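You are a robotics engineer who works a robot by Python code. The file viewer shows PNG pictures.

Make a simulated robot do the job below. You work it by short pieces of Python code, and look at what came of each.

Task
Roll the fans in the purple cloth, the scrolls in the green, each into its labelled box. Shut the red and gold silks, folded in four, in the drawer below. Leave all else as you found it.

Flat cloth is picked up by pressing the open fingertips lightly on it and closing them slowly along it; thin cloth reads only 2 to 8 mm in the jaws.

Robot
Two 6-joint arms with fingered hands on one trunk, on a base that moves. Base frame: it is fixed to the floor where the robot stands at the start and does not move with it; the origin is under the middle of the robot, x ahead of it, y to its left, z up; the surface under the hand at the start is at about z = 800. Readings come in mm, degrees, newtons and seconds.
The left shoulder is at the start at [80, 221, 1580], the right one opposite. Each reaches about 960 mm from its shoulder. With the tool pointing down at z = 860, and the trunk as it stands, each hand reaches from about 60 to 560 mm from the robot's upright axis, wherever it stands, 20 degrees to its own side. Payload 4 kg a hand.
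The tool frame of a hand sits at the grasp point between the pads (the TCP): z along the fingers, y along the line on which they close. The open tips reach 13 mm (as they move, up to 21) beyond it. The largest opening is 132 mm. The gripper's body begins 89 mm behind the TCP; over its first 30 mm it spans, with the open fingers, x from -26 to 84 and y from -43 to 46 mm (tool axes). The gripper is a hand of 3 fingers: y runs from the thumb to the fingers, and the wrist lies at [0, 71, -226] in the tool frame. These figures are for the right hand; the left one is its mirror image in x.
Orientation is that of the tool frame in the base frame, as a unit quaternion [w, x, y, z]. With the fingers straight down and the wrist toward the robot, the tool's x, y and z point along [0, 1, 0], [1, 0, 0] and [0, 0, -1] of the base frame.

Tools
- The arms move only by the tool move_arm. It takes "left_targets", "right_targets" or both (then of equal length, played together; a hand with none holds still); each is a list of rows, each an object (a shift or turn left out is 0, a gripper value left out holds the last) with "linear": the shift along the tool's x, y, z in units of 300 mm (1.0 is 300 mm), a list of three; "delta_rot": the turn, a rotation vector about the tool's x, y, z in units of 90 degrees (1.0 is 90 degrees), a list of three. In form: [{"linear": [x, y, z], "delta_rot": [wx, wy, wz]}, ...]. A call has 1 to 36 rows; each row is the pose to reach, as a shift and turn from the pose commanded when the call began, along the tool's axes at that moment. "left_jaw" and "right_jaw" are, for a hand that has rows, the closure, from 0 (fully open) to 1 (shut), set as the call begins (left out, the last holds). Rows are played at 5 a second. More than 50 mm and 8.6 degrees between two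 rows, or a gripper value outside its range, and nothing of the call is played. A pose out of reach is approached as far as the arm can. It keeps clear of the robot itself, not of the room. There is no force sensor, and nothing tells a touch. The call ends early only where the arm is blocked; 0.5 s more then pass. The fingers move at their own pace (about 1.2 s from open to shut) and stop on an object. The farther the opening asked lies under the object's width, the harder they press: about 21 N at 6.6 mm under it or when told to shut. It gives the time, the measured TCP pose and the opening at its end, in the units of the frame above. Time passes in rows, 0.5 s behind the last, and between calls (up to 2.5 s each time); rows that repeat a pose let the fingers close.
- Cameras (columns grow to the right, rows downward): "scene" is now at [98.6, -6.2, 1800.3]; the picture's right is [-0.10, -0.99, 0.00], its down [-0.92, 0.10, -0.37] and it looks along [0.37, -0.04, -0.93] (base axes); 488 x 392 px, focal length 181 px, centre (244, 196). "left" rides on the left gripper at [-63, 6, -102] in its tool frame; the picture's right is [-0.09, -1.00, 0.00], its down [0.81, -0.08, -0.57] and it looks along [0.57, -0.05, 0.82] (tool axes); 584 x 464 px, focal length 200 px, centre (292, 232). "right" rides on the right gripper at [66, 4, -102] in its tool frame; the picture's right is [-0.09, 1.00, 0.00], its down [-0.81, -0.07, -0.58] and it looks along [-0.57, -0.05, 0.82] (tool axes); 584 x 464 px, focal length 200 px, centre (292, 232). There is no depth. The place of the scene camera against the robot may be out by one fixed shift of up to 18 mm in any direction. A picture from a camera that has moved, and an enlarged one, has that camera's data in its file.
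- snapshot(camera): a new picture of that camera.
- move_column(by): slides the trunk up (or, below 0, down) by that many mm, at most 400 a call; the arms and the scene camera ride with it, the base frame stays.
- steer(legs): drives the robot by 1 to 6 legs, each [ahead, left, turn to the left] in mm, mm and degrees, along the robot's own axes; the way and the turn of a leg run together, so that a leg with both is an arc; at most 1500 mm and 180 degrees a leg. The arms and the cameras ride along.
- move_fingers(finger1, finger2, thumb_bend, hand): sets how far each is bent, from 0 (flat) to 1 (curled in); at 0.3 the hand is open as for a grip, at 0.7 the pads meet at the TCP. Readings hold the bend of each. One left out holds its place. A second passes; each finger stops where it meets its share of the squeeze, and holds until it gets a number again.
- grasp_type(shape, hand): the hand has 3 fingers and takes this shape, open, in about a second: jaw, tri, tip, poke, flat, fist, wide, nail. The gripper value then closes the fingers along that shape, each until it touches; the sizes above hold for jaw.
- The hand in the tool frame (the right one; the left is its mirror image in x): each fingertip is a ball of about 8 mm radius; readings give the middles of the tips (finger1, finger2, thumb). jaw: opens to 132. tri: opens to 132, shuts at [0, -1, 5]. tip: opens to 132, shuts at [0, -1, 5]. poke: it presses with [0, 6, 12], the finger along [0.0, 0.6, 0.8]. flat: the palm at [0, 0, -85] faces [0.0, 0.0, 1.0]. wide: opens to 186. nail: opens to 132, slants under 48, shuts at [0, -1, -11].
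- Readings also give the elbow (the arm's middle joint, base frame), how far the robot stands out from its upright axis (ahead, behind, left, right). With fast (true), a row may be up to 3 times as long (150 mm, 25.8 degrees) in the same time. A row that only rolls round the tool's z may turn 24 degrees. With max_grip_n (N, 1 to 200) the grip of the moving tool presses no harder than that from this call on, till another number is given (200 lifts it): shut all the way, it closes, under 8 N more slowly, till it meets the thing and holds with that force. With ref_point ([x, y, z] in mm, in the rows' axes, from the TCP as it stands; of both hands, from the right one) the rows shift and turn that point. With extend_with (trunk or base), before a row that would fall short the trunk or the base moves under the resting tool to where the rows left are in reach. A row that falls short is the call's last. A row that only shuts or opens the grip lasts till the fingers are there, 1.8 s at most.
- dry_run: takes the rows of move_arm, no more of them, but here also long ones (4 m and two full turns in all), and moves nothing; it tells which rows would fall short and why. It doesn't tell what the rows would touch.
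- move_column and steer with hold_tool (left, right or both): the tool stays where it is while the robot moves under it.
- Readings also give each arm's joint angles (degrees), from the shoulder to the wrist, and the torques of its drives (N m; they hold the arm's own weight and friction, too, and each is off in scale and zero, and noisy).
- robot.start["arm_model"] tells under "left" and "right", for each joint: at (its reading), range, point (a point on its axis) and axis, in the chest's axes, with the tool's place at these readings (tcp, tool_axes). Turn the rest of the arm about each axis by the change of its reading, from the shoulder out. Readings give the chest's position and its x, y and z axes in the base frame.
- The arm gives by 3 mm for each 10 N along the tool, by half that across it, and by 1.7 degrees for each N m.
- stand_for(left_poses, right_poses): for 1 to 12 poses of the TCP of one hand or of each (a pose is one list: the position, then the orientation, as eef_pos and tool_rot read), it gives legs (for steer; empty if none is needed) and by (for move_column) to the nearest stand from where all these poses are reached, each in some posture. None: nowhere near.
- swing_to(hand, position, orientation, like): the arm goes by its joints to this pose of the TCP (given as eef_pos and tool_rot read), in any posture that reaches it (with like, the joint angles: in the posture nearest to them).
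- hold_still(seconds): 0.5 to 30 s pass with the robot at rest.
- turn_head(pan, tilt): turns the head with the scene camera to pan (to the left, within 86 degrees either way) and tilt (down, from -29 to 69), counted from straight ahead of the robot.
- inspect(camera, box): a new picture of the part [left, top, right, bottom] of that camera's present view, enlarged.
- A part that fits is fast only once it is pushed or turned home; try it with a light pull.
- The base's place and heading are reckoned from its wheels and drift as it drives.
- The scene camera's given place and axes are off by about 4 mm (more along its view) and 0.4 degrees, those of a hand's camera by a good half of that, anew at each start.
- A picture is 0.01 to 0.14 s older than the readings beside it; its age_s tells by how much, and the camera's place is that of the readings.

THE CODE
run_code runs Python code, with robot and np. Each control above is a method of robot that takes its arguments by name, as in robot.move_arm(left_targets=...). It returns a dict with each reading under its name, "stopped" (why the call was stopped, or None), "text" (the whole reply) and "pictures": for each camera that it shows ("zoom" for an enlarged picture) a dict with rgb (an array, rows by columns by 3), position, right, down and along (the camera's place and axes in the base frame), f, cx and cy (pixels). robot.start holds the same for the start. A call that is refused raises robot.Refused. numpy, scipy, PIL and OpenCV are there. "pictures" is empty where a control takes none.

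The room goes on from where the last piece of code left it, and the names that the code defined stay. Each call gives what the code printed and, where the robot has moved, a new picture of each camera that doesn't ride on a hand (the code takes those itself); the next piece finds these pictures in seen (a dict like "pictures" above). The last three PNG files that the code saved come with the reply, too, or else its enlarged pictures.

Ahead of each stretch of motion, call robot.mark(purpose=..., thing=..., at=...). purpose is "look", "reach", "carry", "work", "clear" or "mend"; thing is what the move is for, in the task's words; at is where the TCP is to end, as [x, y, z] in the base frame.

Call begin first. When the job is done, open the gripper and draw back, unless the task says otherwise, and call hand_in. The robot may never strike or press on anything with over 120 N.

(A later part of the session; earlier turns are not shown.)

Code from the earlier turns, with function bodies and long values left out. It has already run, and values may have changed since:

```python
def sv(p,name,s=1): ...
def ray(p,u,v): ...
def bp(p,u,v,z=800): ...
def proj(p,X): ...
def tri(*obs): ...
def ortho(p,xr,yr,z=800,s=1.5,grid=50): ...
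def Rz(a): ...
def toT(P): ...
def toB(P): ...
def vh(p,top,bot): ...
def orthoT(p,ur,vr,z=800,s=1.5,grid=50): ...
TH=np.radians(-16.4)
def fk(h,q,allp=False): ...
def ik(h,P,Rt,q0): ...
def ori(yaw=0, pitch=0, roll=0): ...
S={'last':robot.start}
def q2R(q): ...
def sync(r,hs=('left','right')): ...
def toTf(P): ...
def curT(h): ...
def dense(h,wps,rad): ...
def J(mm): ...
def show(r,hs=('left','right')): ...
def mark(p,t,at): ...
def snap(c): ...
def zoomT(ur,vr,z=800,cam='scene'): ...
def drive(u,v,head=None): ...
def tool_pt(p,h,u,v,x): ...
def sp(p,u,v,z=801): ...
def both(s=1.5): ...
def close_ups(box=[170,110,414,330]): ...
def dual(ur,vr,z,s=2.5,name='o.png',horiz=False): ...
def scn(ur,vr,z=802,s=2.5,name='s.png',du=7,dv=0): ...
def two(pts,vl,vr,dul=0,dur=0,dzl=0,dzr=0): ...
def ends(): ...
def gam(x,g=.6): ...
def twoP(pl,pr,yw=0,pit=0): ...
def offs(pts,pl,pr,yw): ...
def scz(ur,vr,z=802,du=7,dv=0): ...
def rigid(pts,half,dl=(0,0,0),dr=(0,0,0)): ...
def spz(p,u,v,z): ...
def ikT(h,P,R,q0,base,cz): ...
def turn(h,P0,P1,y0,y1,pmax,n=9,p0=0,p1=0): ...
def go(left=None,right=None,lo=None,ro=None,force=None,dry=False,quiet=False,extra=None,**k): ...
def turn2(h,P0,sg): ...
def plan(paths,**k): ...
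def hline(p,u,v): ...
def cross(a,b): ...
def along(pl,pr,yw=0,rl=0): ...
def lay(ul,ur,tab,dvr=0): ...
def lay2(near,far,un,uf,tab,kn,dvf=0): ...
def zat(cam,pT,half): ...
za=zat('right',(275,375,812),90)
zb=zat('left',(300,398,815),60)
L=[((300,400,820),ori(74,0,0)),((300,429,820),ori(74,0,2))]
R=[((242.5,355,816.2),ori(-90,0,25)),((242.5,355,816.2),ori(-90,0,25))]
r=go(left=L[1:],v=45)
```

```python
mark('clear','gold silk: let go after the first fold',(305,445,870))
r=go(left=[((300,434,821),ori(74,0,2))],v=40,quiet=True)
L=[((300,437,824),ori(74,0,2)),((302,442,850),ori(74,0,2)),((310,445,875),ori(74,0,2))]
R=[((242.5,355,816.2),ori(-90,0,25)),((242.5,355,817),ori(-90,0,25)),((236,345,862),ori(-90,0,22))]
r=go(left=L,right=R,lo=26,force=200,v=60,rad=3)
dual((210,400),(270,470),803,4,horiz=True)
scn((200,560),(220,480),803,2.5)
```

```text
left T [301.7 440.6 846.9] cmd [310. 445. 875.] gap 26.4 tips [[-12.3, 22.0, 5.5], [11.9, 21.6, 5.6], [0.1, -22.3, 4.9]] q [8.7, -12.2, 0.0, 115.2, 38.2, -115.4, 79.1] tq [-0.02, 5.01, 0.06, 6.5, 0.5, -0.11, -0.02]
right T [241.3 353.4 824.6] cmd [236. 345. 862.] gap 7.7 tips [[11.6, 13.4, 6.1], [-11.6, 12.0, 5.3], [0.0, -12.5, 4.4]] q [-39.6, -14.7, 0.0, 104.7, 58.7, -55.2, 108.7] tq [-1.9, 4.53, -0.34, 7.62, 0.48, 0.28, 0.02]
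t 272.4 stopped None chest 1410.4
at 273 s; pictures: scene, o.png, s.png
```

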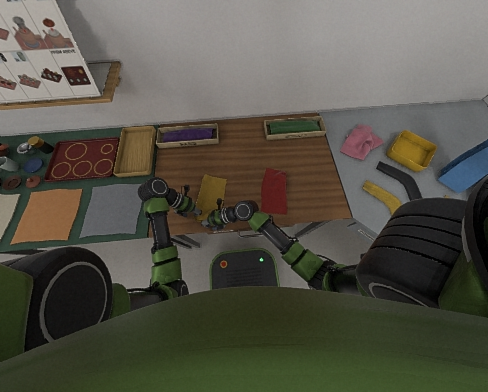

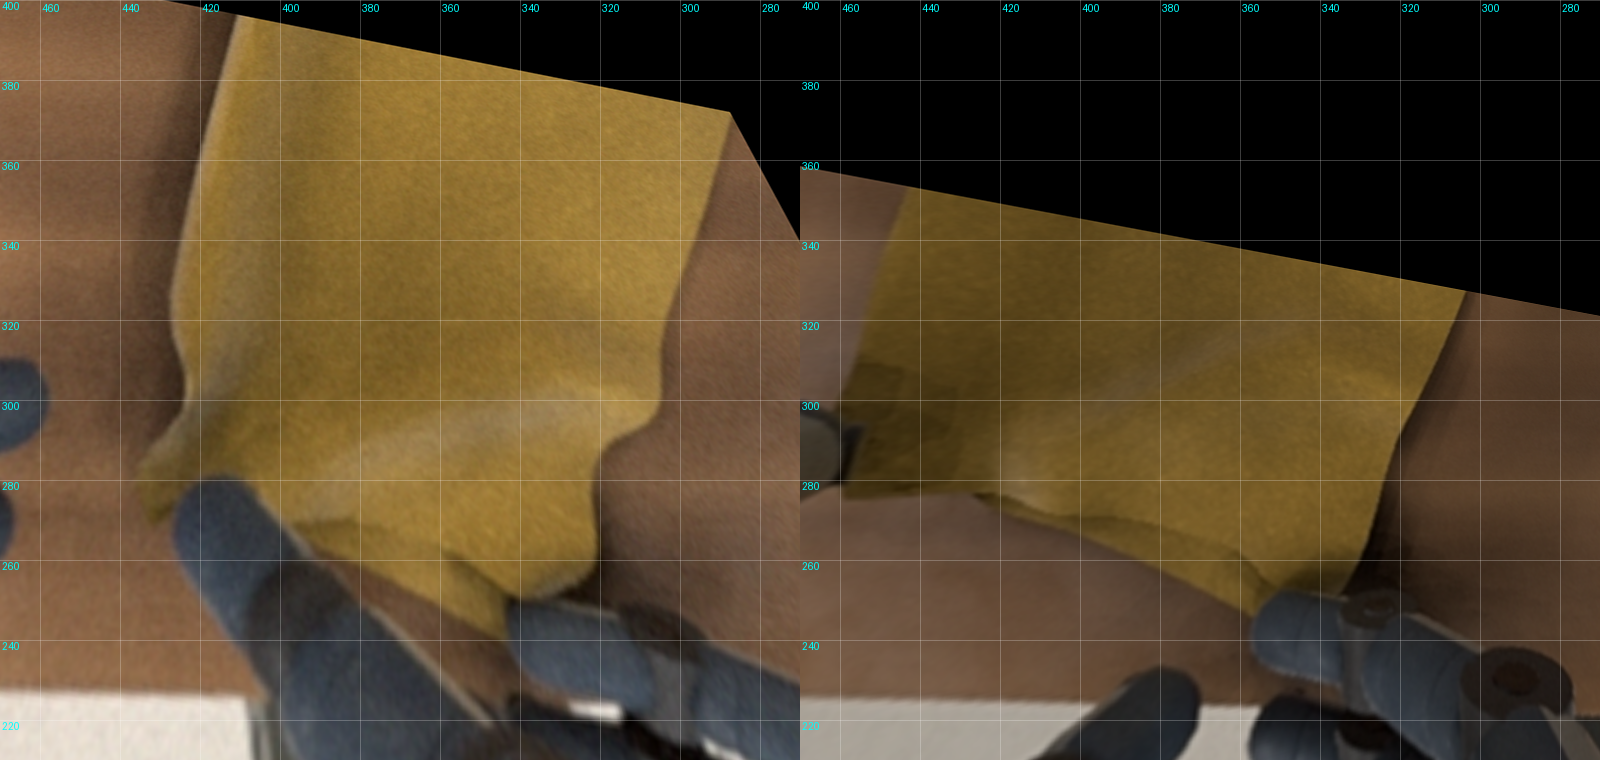

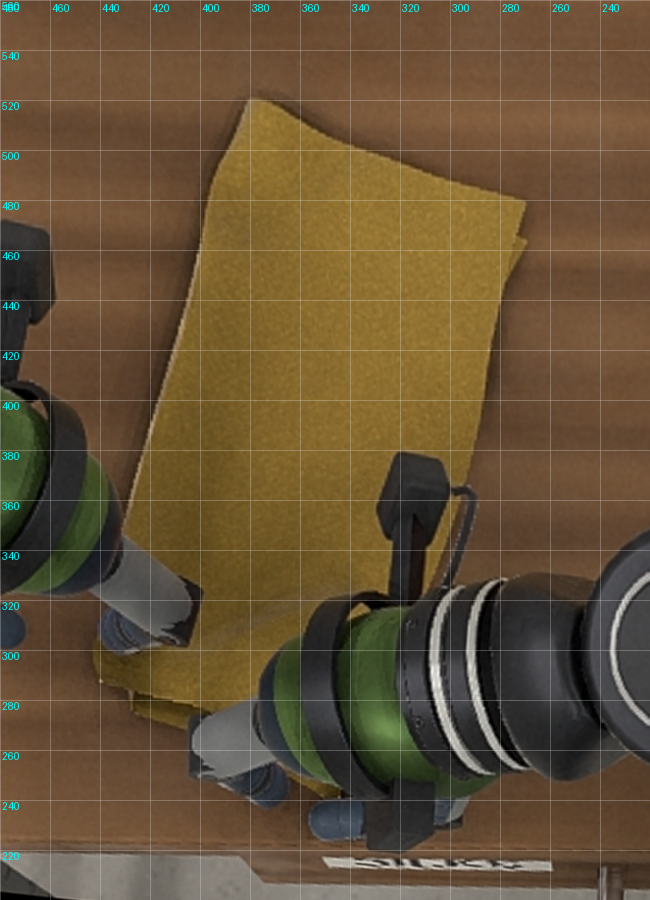

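```python
print(S['last']['text'][:400])
sync(S['last'])
L=[((312,436,868),ori(80,4,6)),((345,430,895),ori(85,6,6))]
R=[((236,348,850),ori(-90,0,22)),((262,300,895),ori(-88,2,10))]
r=go(left=L,right=R,dry=True,v=120)
if 'fall short' not in r['text']:
    mark('clear','gold silk: hands clear after the first fold',(345,430,895))
    r=go(left=L,right=R,v=120)
    dual((210,440),(270,470),803,3.5,horiz=True)
```

```text
time: 272.4
left_eef_pos: [413.8, 337.5, 846.9]
left_tool_rot: [0.0, 0.278, 0.96, 0.018]
left_finger_gap: 26.4
left_shape: jaw
left_bend: [0.62, 0.62, 0.62]
left_fingertips: [[-12.3, 22.0, 5.5], [11.9, 21.6, 5.6], [0.1, -22.3, 4.9]]
left_joint angles: [8.7, -12.2, 0.0, 115.2, 38.2, -115.4, 79.1]
left_joint torques: [-0.02, 5.01, 0.06, 6.5, 0.5, -0.11, -0.02]
left_elbow: [110.0, 438.0, 1036.0]
left
6 rows every row is in reach
left fingertips at the last pose, as now bent (base frame): [[471.0, 331.0, 894.0], [449.0, 340.0, 891.0], [444.0, 295.0, 889.0]]
right fingertips at the last pose, as now bent (base frame): [[345.0, 199.0, 888.0], [322.0, 206.0, 888.0], [339.0, 227.0, 894.0]]
left T [344.9 429.9 895.5] cmd [345. 430. 895.] gap 26.4 tips [[-12.3, 22.0, 5.5], [11.9, 21.6, 5.6], [0.1, -22.3, 4.9]] q [4.0, -10.2, 0.0, 122.2, 35.9, -108.5, 91.8] tq [-0.45, 5.86, 0.42, 6.65, 0.55, -0.01, 0.02]
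right T [261.5 299.2 895.4] cmd [262. 300. 895.] gap 7.5 tips [[11.9, 12.3, 5.5], [-11.6, 12.0, 5.3], [0.0, -12.5, 4.4]] q [-37.2, -12.5, 0.0, 120.5, 38.9, -76.1, 125.6] tq [-2.09, 5.98, -0.51, 7.4, 0.35, 0.29, 0.01]
t 274.2 stopped None chest 1410.4
at 274 s; pictures: scene, o.png
```

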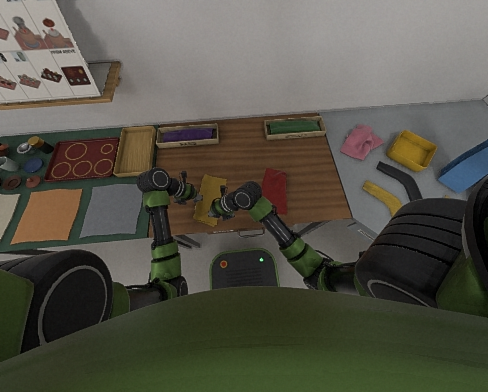

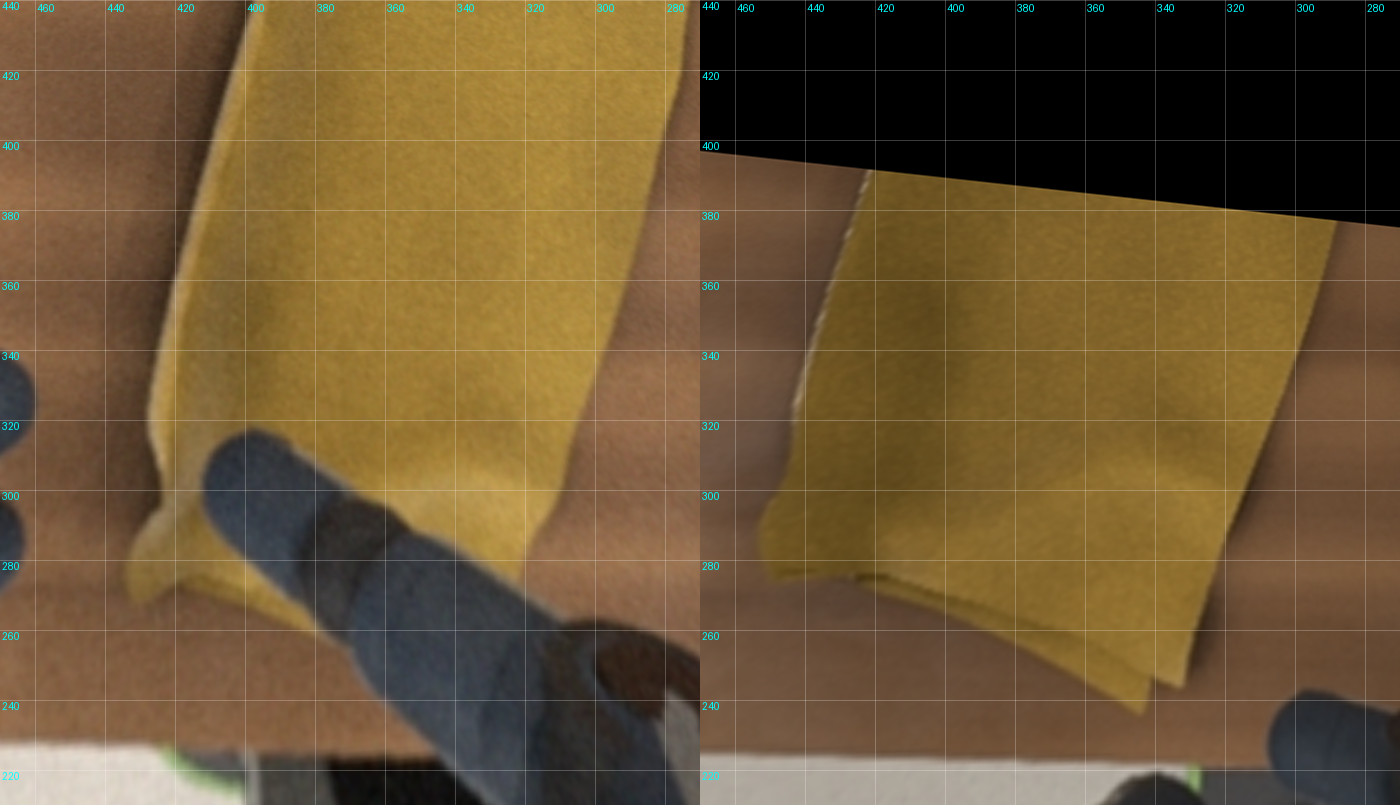

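```python
pl=snap('left');pr=snap('right')
from PIL import Image as _I, ImageDraw as _D
for nm,p in(('l',pl),('r',pr)):
    im=_I.fromarray(gam(p['rgb'])).resize((1168,928),_I.BICUBIC);d=_D.Draw(im)
    for ub,col in((-60,'cyan'),(-300,'red')):
        pts=[toB([ub+300*np.cos(a),200+300*np.sin(a),0]) for a in np.linspace(0,2*np.pi,60)]
        uv=proj(p,pts)
        for q in uv: d.ellipse([q[0]*2-2,q[1]*2-2,q[0]*2+2,q[1]*2+2],fill=col)
    im.save(nm+'.png')
```

```text
at 274 s; pictures: l.png, r.png
```

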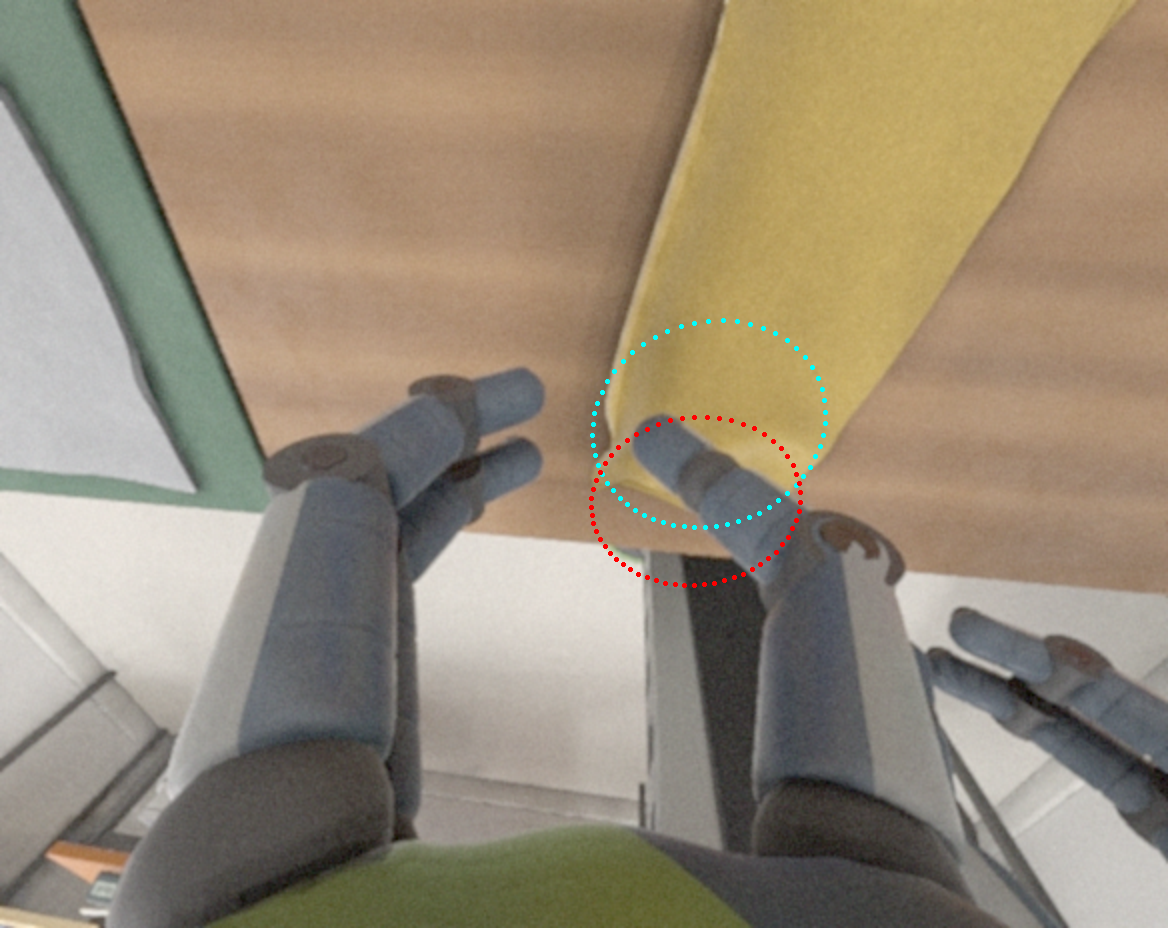

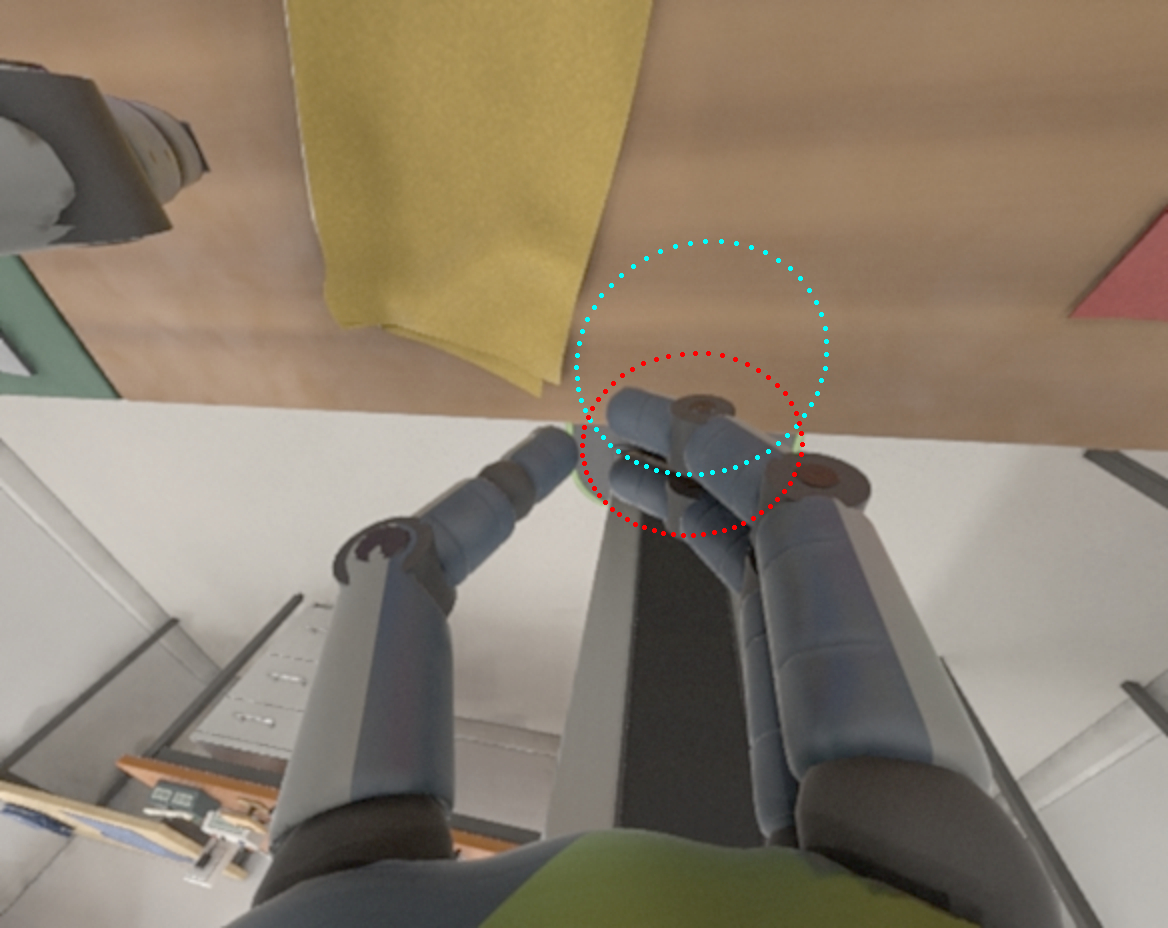

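```python
qL=[0,10,0,80,0,-80,-160];qR=[0,10,0,80,0,-80,160]
def best(h,P,o,base,cz):
    c=[ikT(h,P,o,q,base,cz) for q in ([0,10,0,80,0,-80,-160],[0,10,0,80,0,-80,160],[0,10,0,80,0,-80,0])]
    return sorted(c,key=lambda x:x[1])[0]
for base in ((-260,260),(-260,300),(-300,300),(-260,340)):
    print(base)
    k=rigid([(377,355,815,-14,0)],39)
    for h in('left','right'): print('  pinch',h,best(h,*k[h][0],base,1410))
    k=rigid([(200,280,830,0,0)],39)
    for h in('left','right'): print('  hang',h,best(h,*k[h][0],base,1410))
    k=rigid([(40,280,715,0,15)],39)
    for h in('left','right'): print('  laid',h,best(h,*k[h][0],base,1410))
    for u in (193,-80): print('  handle',u,best('right',(u,169,720),ori(180,55),base,1410))
```

```text
(-260, 260)
  pinch left (array([ -8.,  20.,   0.,  71.,   5., -52., 172.]), 1.2)
  pinch right (array([ -32.,   31.,    0.,   53.,  -32.,  -59., -124.]), 0.0)
  hang left (array([ -27.,   -5.,    0.,  105.,  -19.,  -65., -150.]), 0.0)
  hang right (array([ -33.,   -2.,    0.,  101.,  -22.,  -66., -144.]), 0.0)
  laid left (array([-60., -25.,   0.,  98., -59., -55., -92.]), 0.0)
  laid right (array([-65., -20.,   0.,  94., -58., -60., -91.]), 0.0)
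  handle 193 (array([-41., -12.,   0.,  63.,  51.,  58., 143.]), 0.0)
  handle -80 (array([  46.,  -47.,    0.,   66.,  -47.,   82., -167.]), 0.0)
(-260, 300)
  pinch left (array([-11.,  21.,   0.,  69.,   6., -50., 172.]), 18.1)
  pinch right (array([ -28.,   27.,    0.,   60.,  -30.,  -59., -129.]), 0.0)
  hang left (array([ -33.,   -2.,    0.,  101.,  -22.,  -66., -144.]), 0.0)
  hang right (array([ -28.,   -5.,    0.,  104.,  -19.,  -65., -150.]), 0.0)
  laid left (array([-65., -20.,   0.,  94., -58., -60., -91.]), 0.0)
  laid right (array([-60., -25.,   0.,  98., -59., -55., -92.]), 0.0)
  handle 193 (array([-31., -16.,   0.,  66.,  40.,  53., 150.]), 0.0)
  handle -80 (array([  36.,  -46.,    0.,   68.,  -37.,   77., -167.]), 0.0)
(-300, 300)
  pinch left (array([-10.,  29.,   0.,  57.,   6., -46., 172.]), 13.2)
  pinch right (array([ -26.,   35.,    0.,   46.,  -31.,  -53., -127.]), 0.0)
  hang left (array([ -30.,    4.,    0.,   95.,  -21.,  -65., -147.]), 0.0)
  hang right (array([ -25.,    1.,    0.,   99.,  -17.,  -63., -152.]), 0.0)
  laid left (array([-56., -18.,   0.,  92., -57., -54., -97.]), 0.0)
  laid right (array([-50., -22.,   0.,  95., -57., -48., -99.]), 0.0)
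  handle 193 (array([-25., -11.,   0.,  62.,  34.,  50., 154.]), 0.0)
  handle -80 (array([  47.,  -45.,    0.,   70.,  -48.,   77., -161.]), 0.0)
(-260, 340)
  pinch left (array([ -18.,   23.,    0.,   67.,   -6.,  -50., -172.]), 13.0)
  pinch right (array([ -24.,   24.,    0.,   65.,  -28.,  -59., -134.]), 0.0)
  hang left (array([ -38.,    2.,    0.,   97.,  -25.,  -68., -139.]), 0.0)
  hang right (array([ -21.,   -7.,    0.,  107.,  -15.,  -63., -156.]), 0.0)
  laid left (array([-69., -15.,   0.,  90., -58., -64., -90.]), 0.0)
  laid right (array([-52., -30.,   0., 100., -60., -48., -94.]), 0.0)
  handle 193 (array([-19., -18.,   0.,  67.,  25.,  48., 161.]), 0.0)
  handle -80 (array([  22.,  -45.,    0.,   70.,  -23.,   72., -171.]), 0.0)
at 274 s; pictures: none, as the robot has not moved
```

```python
base=(-280,380)
q=S['last']['left_joint angles']
tabL=[(345,430,85,6),(355,440,60,14),(380,450,30,26),(400,455,0,30),(410,455,-30,28),(415,450,-60,22),(415,440,-90,14),(410,430,-120,8),(400,415,-150,2),(390,400,-175,0),(386,393,-194,0)]
for u,v,yw,p in tabL:
    q,e=ikT('left',(u,v,895),ori(yw,p),q,base,1410);print('L',u,v,yw,p,q,e)
q=S['last']['right_joint angles']
for P,o in (((262,299,895),ori(-88,2,10)),((230,250,885),ori(-60,25)),((180,200,850),ori(-25,48)),((130,169,790),ori(0,60)),((193,169,720),ori(0,60)),((50,169,720),ori(0,60)),((-80,169,720),ori(0,60)),((-80,169,720),ori(0,70)),((-80,169,720),ori(0,80))):
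    q,e=ikT('right',P,o,q,base,1410);print('R',P,q,e)
```

```text
L 345 430 85 6 [-11.  26.   0.  76.  39. -91.  98.] 0.0
L 355 440 60 14 [ -10.   27.    0.   74.   36. -100.   73.] 0.0
L 380 450 30 26 [ -12.   28.    0.   73.   21. -106.   43.] 0.0
L 400 455 0 30 [ -15.   31.    0.   68.    3. -109.   15.] 0.0
L 410 455 -30 28 [ -18.   35.    0.   61.  -16. -109.  -11.] 0.0
L 415 450 -60 22 [ -21.   38.    0.   55.  -32. -104.  -38.] 0.0
L 415 440 -90 14 [-22.  39.   0.  52. -42. -95. -65.] 0.0
L 410 430 -120 8 [-23.  36.   0.  58. -43. -83. -93.] 0.0
L 400 415 -150 2 [ -23.   32.    0.   64.  -33.  -71. -123.] 0.0
L 390 400 -175 0 [ -22.   30.    0.   70.  -19.  -64. -150.] 0.0
L 386 393 -194 0 [ -20.   28.    0.   72.   -5.  -60. -172.] 3.8
R (262, 299, 895) [ -4.  13.   0.  92.  50. -96. 101.] 0.0
R (230, 250, 885) [  -5.   -1.    0.  109.   34. -101.   66.] 0.0
R (180, 200, 850) [ -3. -19.   0. 116.  15. -86.  21.] 0.0
R (130, 169, 790) [ -3. -30.   0. 109.  -1. -59.   4.] 0.0
R (193, 169, 720) [ -2. -17.   0.  88.  -1. -51.   3.] 0.0
R (50, 169, 720) [ -6. -37.   0.  99.  -3. -43.   8.] 0.0
R (-80, 169, 720) [ 15. -52.   0. 100.  10. -30. -23.] 0.0
R (-80, 169, 720) [  9. -51.   0.  93.  19. -13. -26.] 0.0
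R (-80, 169, 720) [  7. -48.   0.  83. -41.   6.  36.] 0.0
at 274 s; pictures: none, as the robot has not moved
```

```python
mark('reach','the drawer: stand back to open it',(262,299,895))
x,y,hd=S['last']['robot x, y, heading'];hd=np.radians(hd)
d=Rz(hd).T@(toB([-280,390,0])-[x,y,0])
r=robot.steer(legs=[[float(d[0]),float(d[1]),0]],hold_tool='both');S['last']=r;sync(r);show(r)
print(r['robot x, y, heading'],toT([*r['robot x, y, heading'][:2],0]))
z=zoomT((150,260),(-100,440),740);sv(gam(z['rgb']),'a.png',2)
z2=zoomT((150,260),(80,260),730);sv(gam(z2['rgb']),'b.png',2)
print(toT(z2['position']))
```

```text
left T [346.2 428.7 894.9] cmd [346.2 428.7 894.9] gap 26.4 tips [[-12.3, 22.0, 5.5], [11.9, 21.6, 5.6], [0.1, -22.3, 4.9]] q [-14.2, 25.7, 0.0, 77.2, 32.0, -91.2, 101.2] tq [-0.1, 17.23, 0.58, 7.37, 0.45, 0.02, -0.02]
right T [263.3 298.8 894.9] cmd [263.3 298.8 894.9] gap 7.5 tips [[11.9, 12.3, 5.5], [-11.6, 12.0, 5.3], [0.0, -12.5, 4.4]] q [-3.1, 12.1, 0.0, 93.5, 50.4, -97.6, 100.8] tq [-1.84, 12.95, -0.22, 7.13, 0.57, 0.07, -0.01]
t 280.2 stopped None chest 1410.4
[-159.1, 453.9, -17.0] [-280.8  390.5    0. ]
[-179.3  383.2 1630.4]
at 280 s; pictures: scene, a.png, b.png
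```

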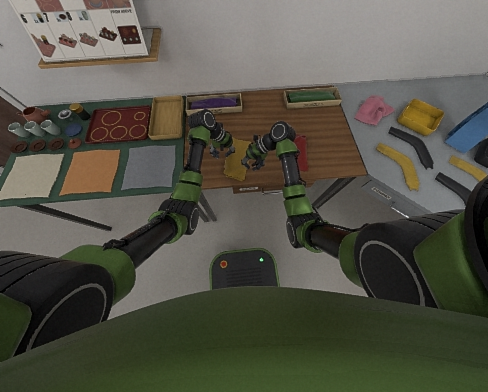

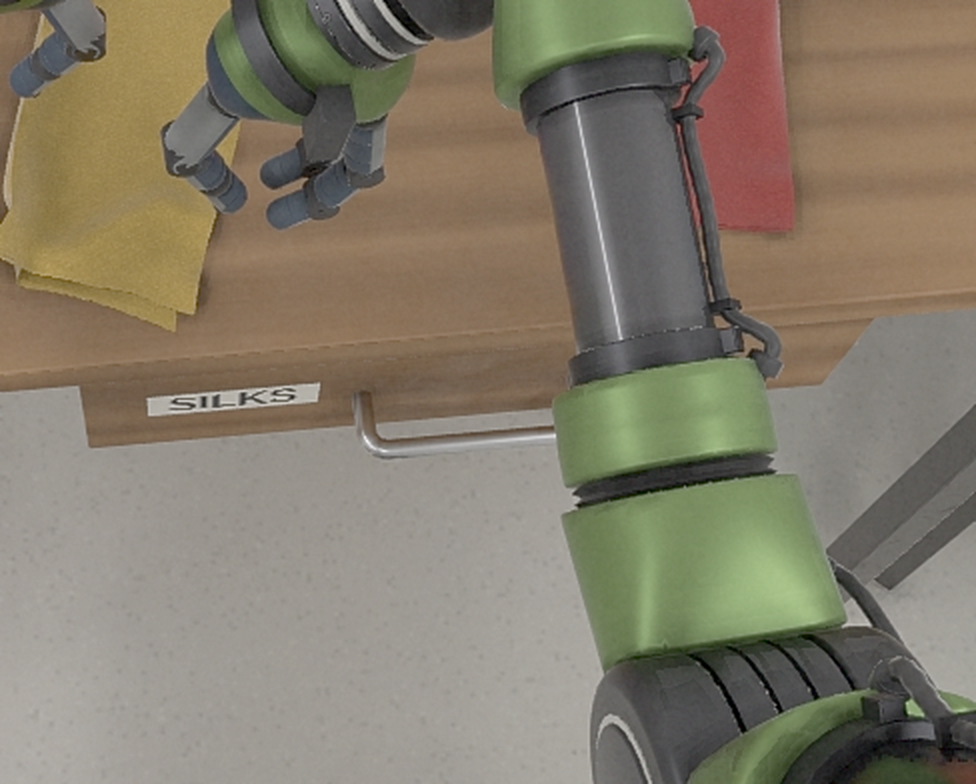

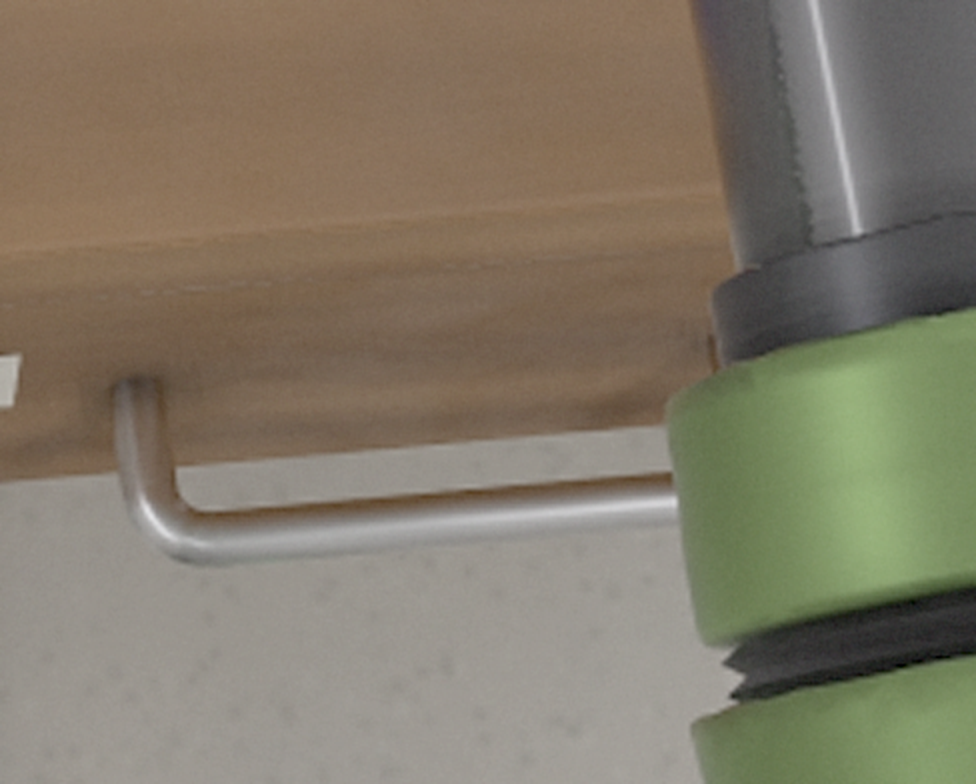

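```python
def onu(p,x,y,u,du=7):
    o,d=ray(p,x,y);o=toT(o)+[du,0,0];d=Rz(-TH)@d;return (o+d*(u-o[0])/d[0]).round(1)
e=toT(bp(z2,350/2,222/2,800))+[7,0,0];print('edge',e)
for u in (e[0],e[0]+6):
    print('under top',onu(z2,350/2,275/2,u),'post',onu(z2,138/2,385/2,u),'bottom',onu(z2,350/2,452/2,u))
    zz=onu(z2,138/2,385/2,u)[2]
    print('bar',toT(bp(z2,400/2,522/2,zz))+[7,0,0],toT(bp(z2,400/2,497/2,zz))+[7,0,0],toT(bp(z2,400/2,548/2,zz))+[7,0,0])
L=[((u,v,895),ori(yw,p)) for u,v,yw,p in tabL[1:-1]]+[((388,396,885),ori(-190,0))]
Rw=[((250,280,893),ori(-78,10,6)),((230,250,885),ori(-60,25)),((205,222,870),ori(-42,37)),((180,200,850),ori(-25,48)),((160,184,830),ori(-12,55)),((145,174,810),ori(-4,59)),((138,170,795),ori(0,60)),((134,169,782),ori(0,60)),((132,169,772),ori(0,60)),((132,169,762),ori(0,60))]
r=go(left=L,right=Rw,dry=True,w=56,extra=dict(fast=True))
```

```text
edge [220.2 203.9 800. ]
under top [220.2 200.6 775.6] post [220.2 239.  732.2] bottom [220.2 188.2 684.4]
bar [183.9 190.4 732.2] [189.3 189.5 732.2] [178.2 191.4 732.2]
under top [226.2 197.8 762.5] post [226.2 236.8 718.4] bottom [226.2 185.2 669.9]
bar [189.3 187.5 718.4] [194.9 186.5 718.4] [183.6 188.5 718.4]
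28 rows every row is in reach
left fingertips at the last pose, as now bent (base frame): [[470.0, 292.0, 881.0], [459.0, 270.0, 881.0], [503.0, 262.0, 882.0]]
right fingertips at the last pose, as now bent (base frame): [[189.0, 134.0, 770.0], [181.0, 112.0, 770.0], [172.0, 127.0, 749.0]]
at 280 s; pictures: scene
```

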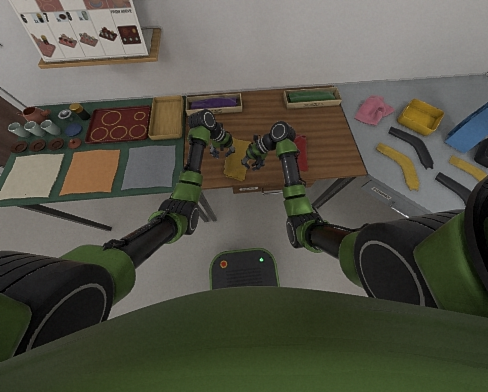

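```python
mark('reach','the drawer handle (left hand turns for the second fold)',(132,169,762))
r=go(left=L,right=Rw,lo=32,ro=44,w=56,extra=dict(fast=True))
both(1.8)
z3=zoomT((120,260),(80,260),730);sv(gam(z3['rgb']),'b.png',2)
```

```text
left T [386.9 396.8 885.9] cmd [388. 396. 885.] gap 32.0 tips [[-12.0, 24.4, 5.2], [12.1, 24.1, 5.2], [-0.6, -24.8, 4.2]] q [-21.0, 27.5, 0.0, 71.8, -8.6, -60.0, -166.5] tq [0.26, 18.23, 0.26, 7.36, 0.02, 0.36, -0.13]
right T [131.7 169.9 762.4] cmd [132. 169. 762.] gap 43.2 tips [[11.4, 29.6, 6.2], [-11.8, 30.8, 5.5], [0.1, -31.1, 5.0]] q [-0.5, -29.2, 0.0, 103.7, 0.2, -54.4, 0.0] tq [-1.86, -0.9, -0.44, 7.05, -0.11, 0.36, 0.03]
t 287.1 stopped None chest 1410.4
at 287 s; pictures: scene, l.png, r.png, b.png
```

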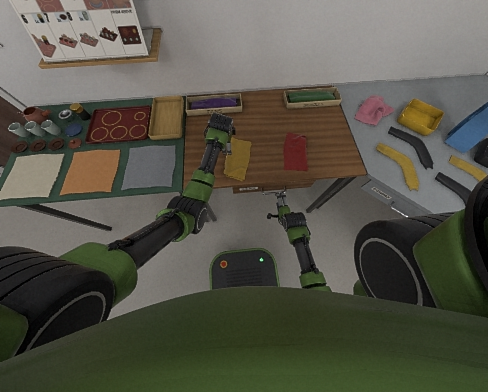

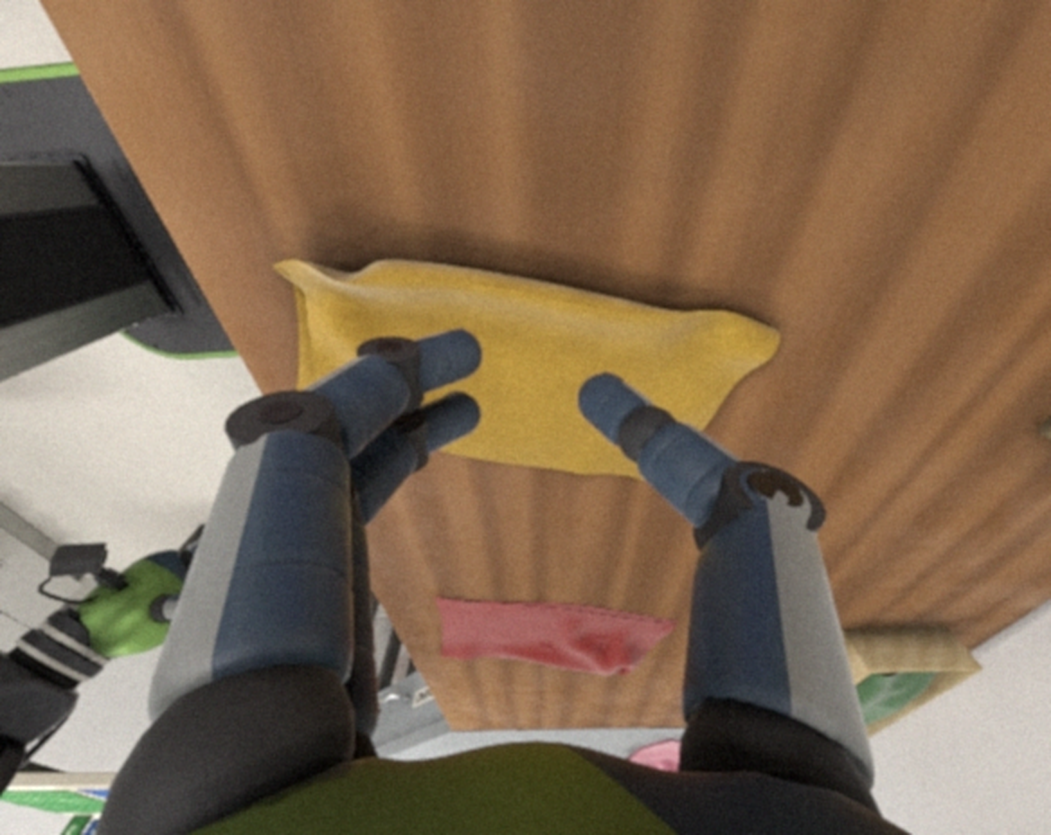

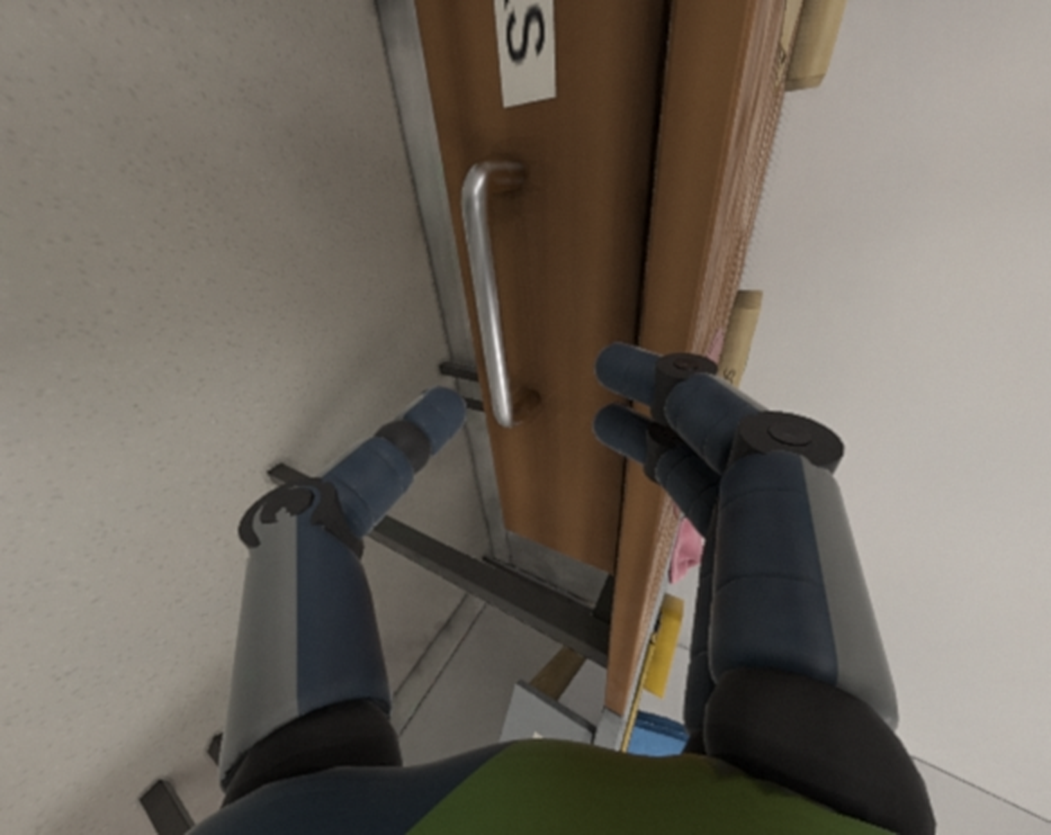

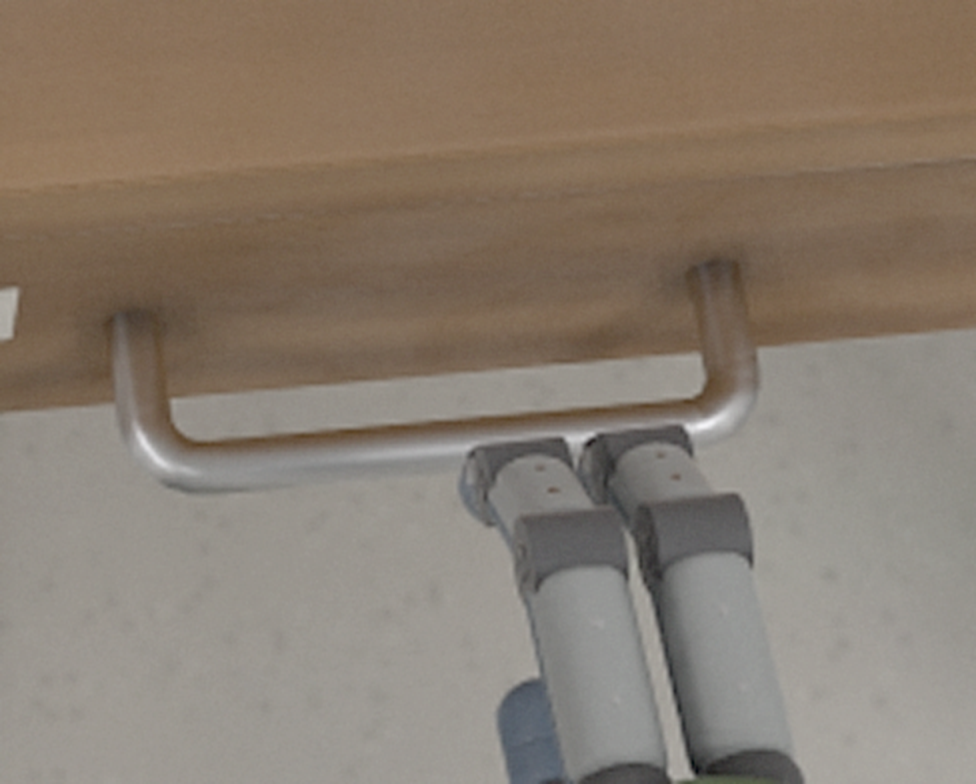

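```python
pr=snap('right')
z3c=dict(z3);z3c['position']=np.array(z3['position'])+toB([7,-1.5,0])
for nm,a_,b_ in (('left post base',(518,177),(133,325)),('right post base',(534,402),(714,272)),('left corner',(476,182),(160,462)),('right corner',(506,417),(728,412))):
    X,e=tri((pr,a_[0]/1.8,a_[1]/1.8),(z3c,b_[0]/2,b_[1]/2));print(nm,toT(X),e)
for nm,a_ in (('drawer top',(651,200)),('drawer bottom',(456,200)),('top edge',(718,200))):
    print(nm,[onu(pr,a_[0]/1.8,a_[1]/1.8,u,0) for u in (220,226)])
```

```text
left post base [230.9 231.4 704.9] [2.1, 2.1]
right post base [226.1 102.5 706.2] [3.4, 3.4]
left corner [198.9 230.9 702.6] [1.2, 1.2]
right corner [195.4 106.7 702.8] [1.3, 1.3]
drawer top [array([220. , 217.2, 774.3]), array([226. , 216.6, 772.9])]
drawer bottom [array([220. , 222.2, 672.5]), array([226. , 221.8, 667.5])]
top edge [array([220. , 216. , 799.4]), array([226. , 215.3, 798.8])]
at 287 s; pictures: none, as the robot has not moved
```

```python
pr0=pr
mark('reach','the drawer handle',(194,168,706))
r=go(right=[((150,168,730),ori(0,65)),((170,168,715),ori(0,68))],ro=30,v=120)
pr1=snap('right');sv(gam(pr1['rgb']),'r.png',2)
```

```text
right T [169.3 169.2 715.2] cmd [170. 168. 715.] gap 30.3 tips [[12.1, 23.7, 5.4], [-12.5, 22.6, 5.1], [0.4, -24.0, 4.6]] q [-0.5, -22.1, 0.0, 86.4, -0.2, -36.2, 0.1] tq [-1.31, 1.65, -0.39, 6.59, -0.02, 0.45, -0.06]
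t 288.4 stopped None chest 1410.4
at 288 s; pictures: scene, r.png
```

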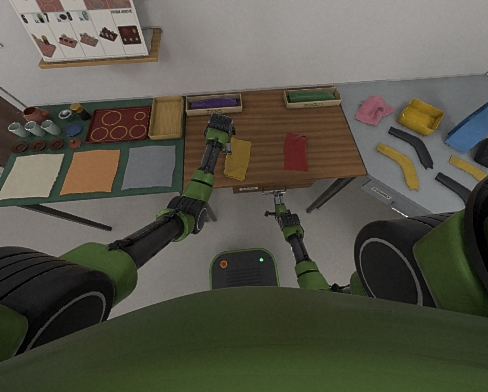

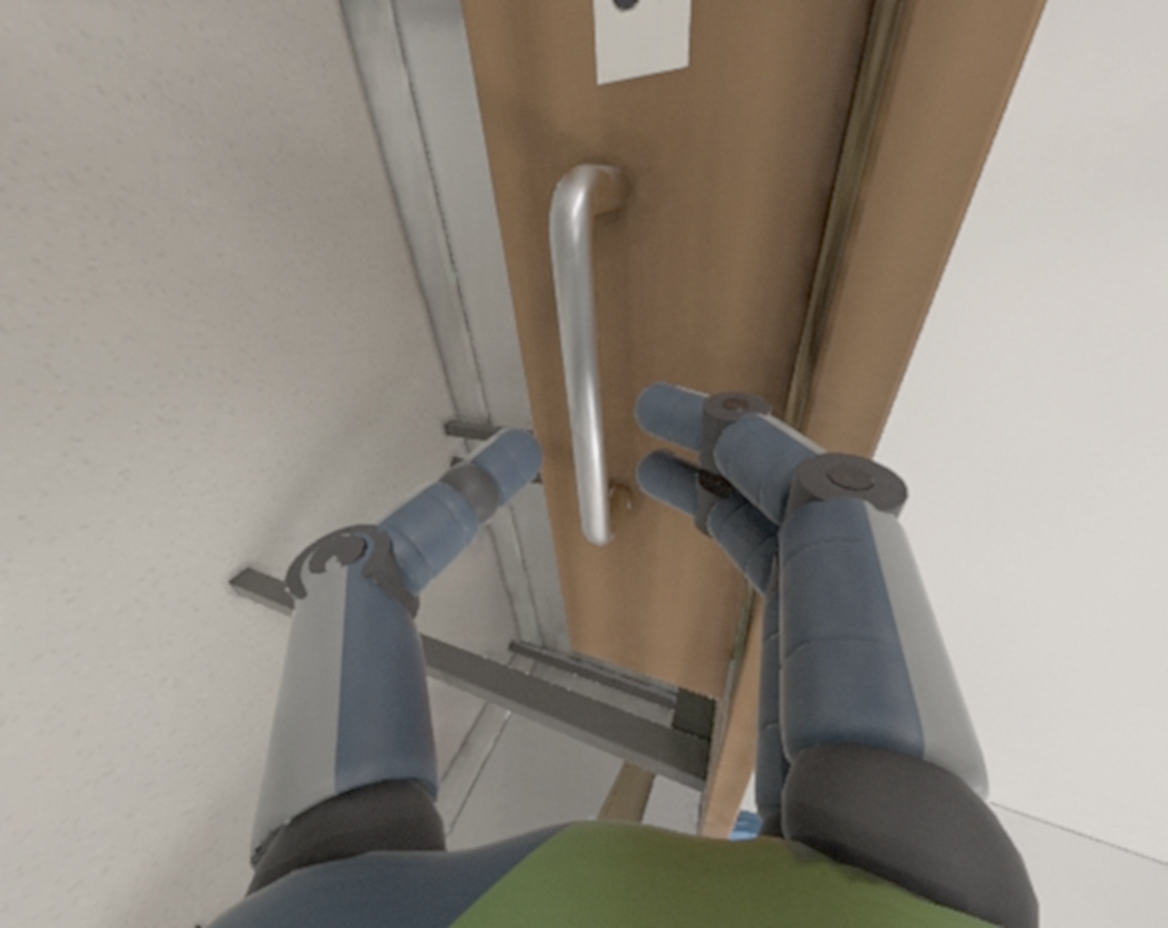

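```python
for nm,a_,b_ in (('left post base',(516,177),(612,187)),('left corner',(477,182),(575,192)),('right corner',(507,417),(598,532)),('label ll',(504,107),(597,84)),('label ul',(555,97),(689,66))):
    X,e=tri((pr0,a_[0]/1.8,a_[1]/1.8),(pr1,b_[0]/2,b_[1]/2));print(nm,toT(X),e)
# bar as intersection of two planes
def plane(p,pts,s):
    o,d1=ray(p,pts[0][0]/s,pts[0][1]/s);_,d2=ray(p,pts[1][0]/s,pts[1][1]/s);n=np.cross(d1,d2);n/=np.linalg.norm(n);return Rz(-TH)@n,toT(o)
n0,o0=plane(pr0,[(477,230),(501,390)],1.8);n1,o1=plane(pr1,[(573,260),(594,500)],2)
for v in(130,168,210):
    A=np.array([[n0[0],n0[2]],[n1[0],n1[2]]]);b=np.array([n0@o0-n0[1]*v,n1@o1-n1[1]*v]);print(v,np.linalg.solve(A,b).round(1))
```

```text
left post base [230.1 230.2 704.7] [0.8, 0.8]
left corner [195.2 230.6 706.2] [0.7, 0.7]
right corner [193.1 106.7 704.2] [0.4, 0.4]
label ll [231.4 256.8 700.9] [0.2, 0.2]
label ul [227.8 256.1 728.9] [0.1, 0.1]
130 [191.9 704.1]
168 [191.4 704.8]
210 [190.9 705.5]
at 288 s; pictures: none, as the robot has not moved
```

```python
r=go(right=[((195.5,167,703.5),ori(0,68))],v=90,quiet=True)
r=go(right=[((195.5,167,703.5),ori(0,68))],ro=0,force=25)
P=[((-5,167,703.5),ori(0,66))]
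rr=go(right=P,dry=True,v=110)
```

```text
right T [195.2 168.3 701.6] cmd [195.5 167.  703.5] gap 2.4 tips [[11.8, 3.1, 3.8], [-11.9, 3.5, 2.5], [0.1, -6.4, 2.2]] q [-0.2, -17.6, 0.0, 80.9, 0.0, -35.6, -0.3] tq [-1.63, 5.34, -0.66, 9.45, -0.02, 1.67, -0.01]
t 291.1 stopped None chest 1410.2
11 rows every row is in reach
right fingertips at the last pose, as now bent (base frame): [[48.0, 174.0, 704.0], [41.0, 151.0, 704.0], [41.0, 163.0, 698.0]]
at 291 s; pictures: scene
```

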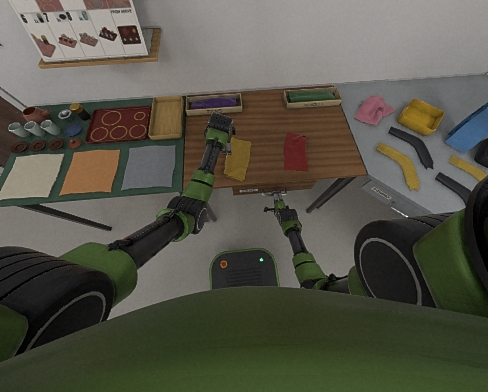

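```python
za=robot.inspect(camera='right',box=[212,120,392,290])['pictures']['zoom'];sv(gam(za['rgb']),'a.png',1.6)
```

```text
at 291 s; pictures: a.png
```

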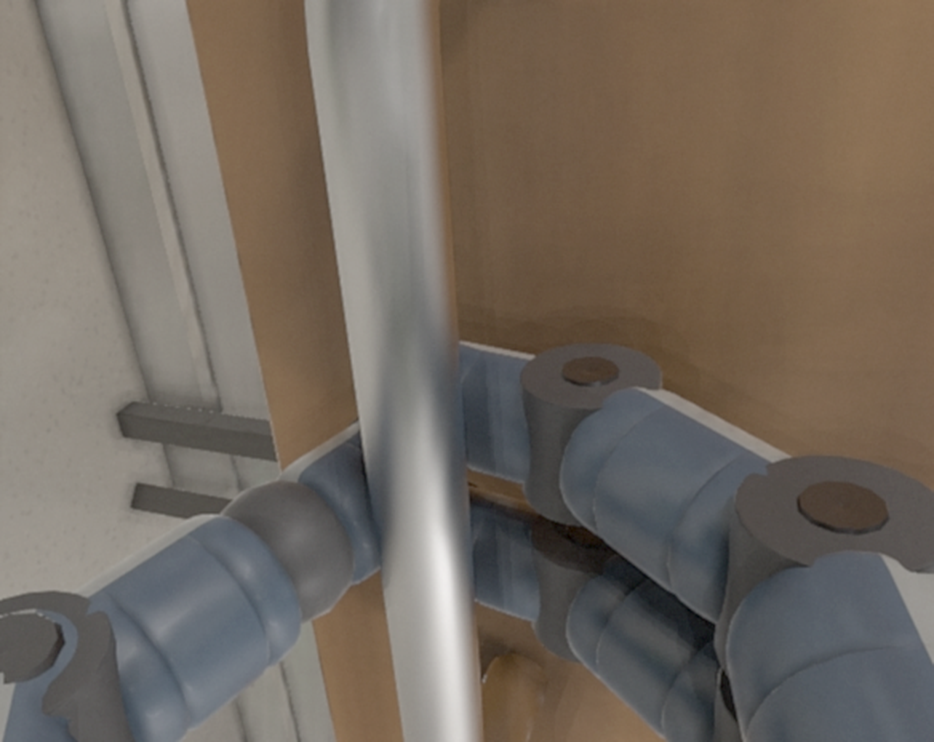

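```python
mark('work','the drawer: pull it open',(-5,167,704))
r=go(right=[((-5,167,704),ori(0,68))],v=110)
scn((-100,300),(-120,460),775,1.8)
z3=zoomT((-20,260),(-90,430),720);sv(gam(z3['rgb']),'b.png',2)
```

```text
right T [ -3.1 168.3 702.6] cmd [ -5. 167. 704.] gap 0.7 tips [[11.9, -0.5, 1.8], [-11.7, -0.1, 0.6], [0.1, -6.4, 2.2]] q [4.2, -41.7, 0.0, 90.8, 5.9, -21.1, -9.7] tq [-0.78, -5.39, -0.51, 8.26, 0.17, 2.03, 0.15]
t 293.9 stopped None chest 1410.3
at 294 s; pictures: scene, s.png, b.png
```

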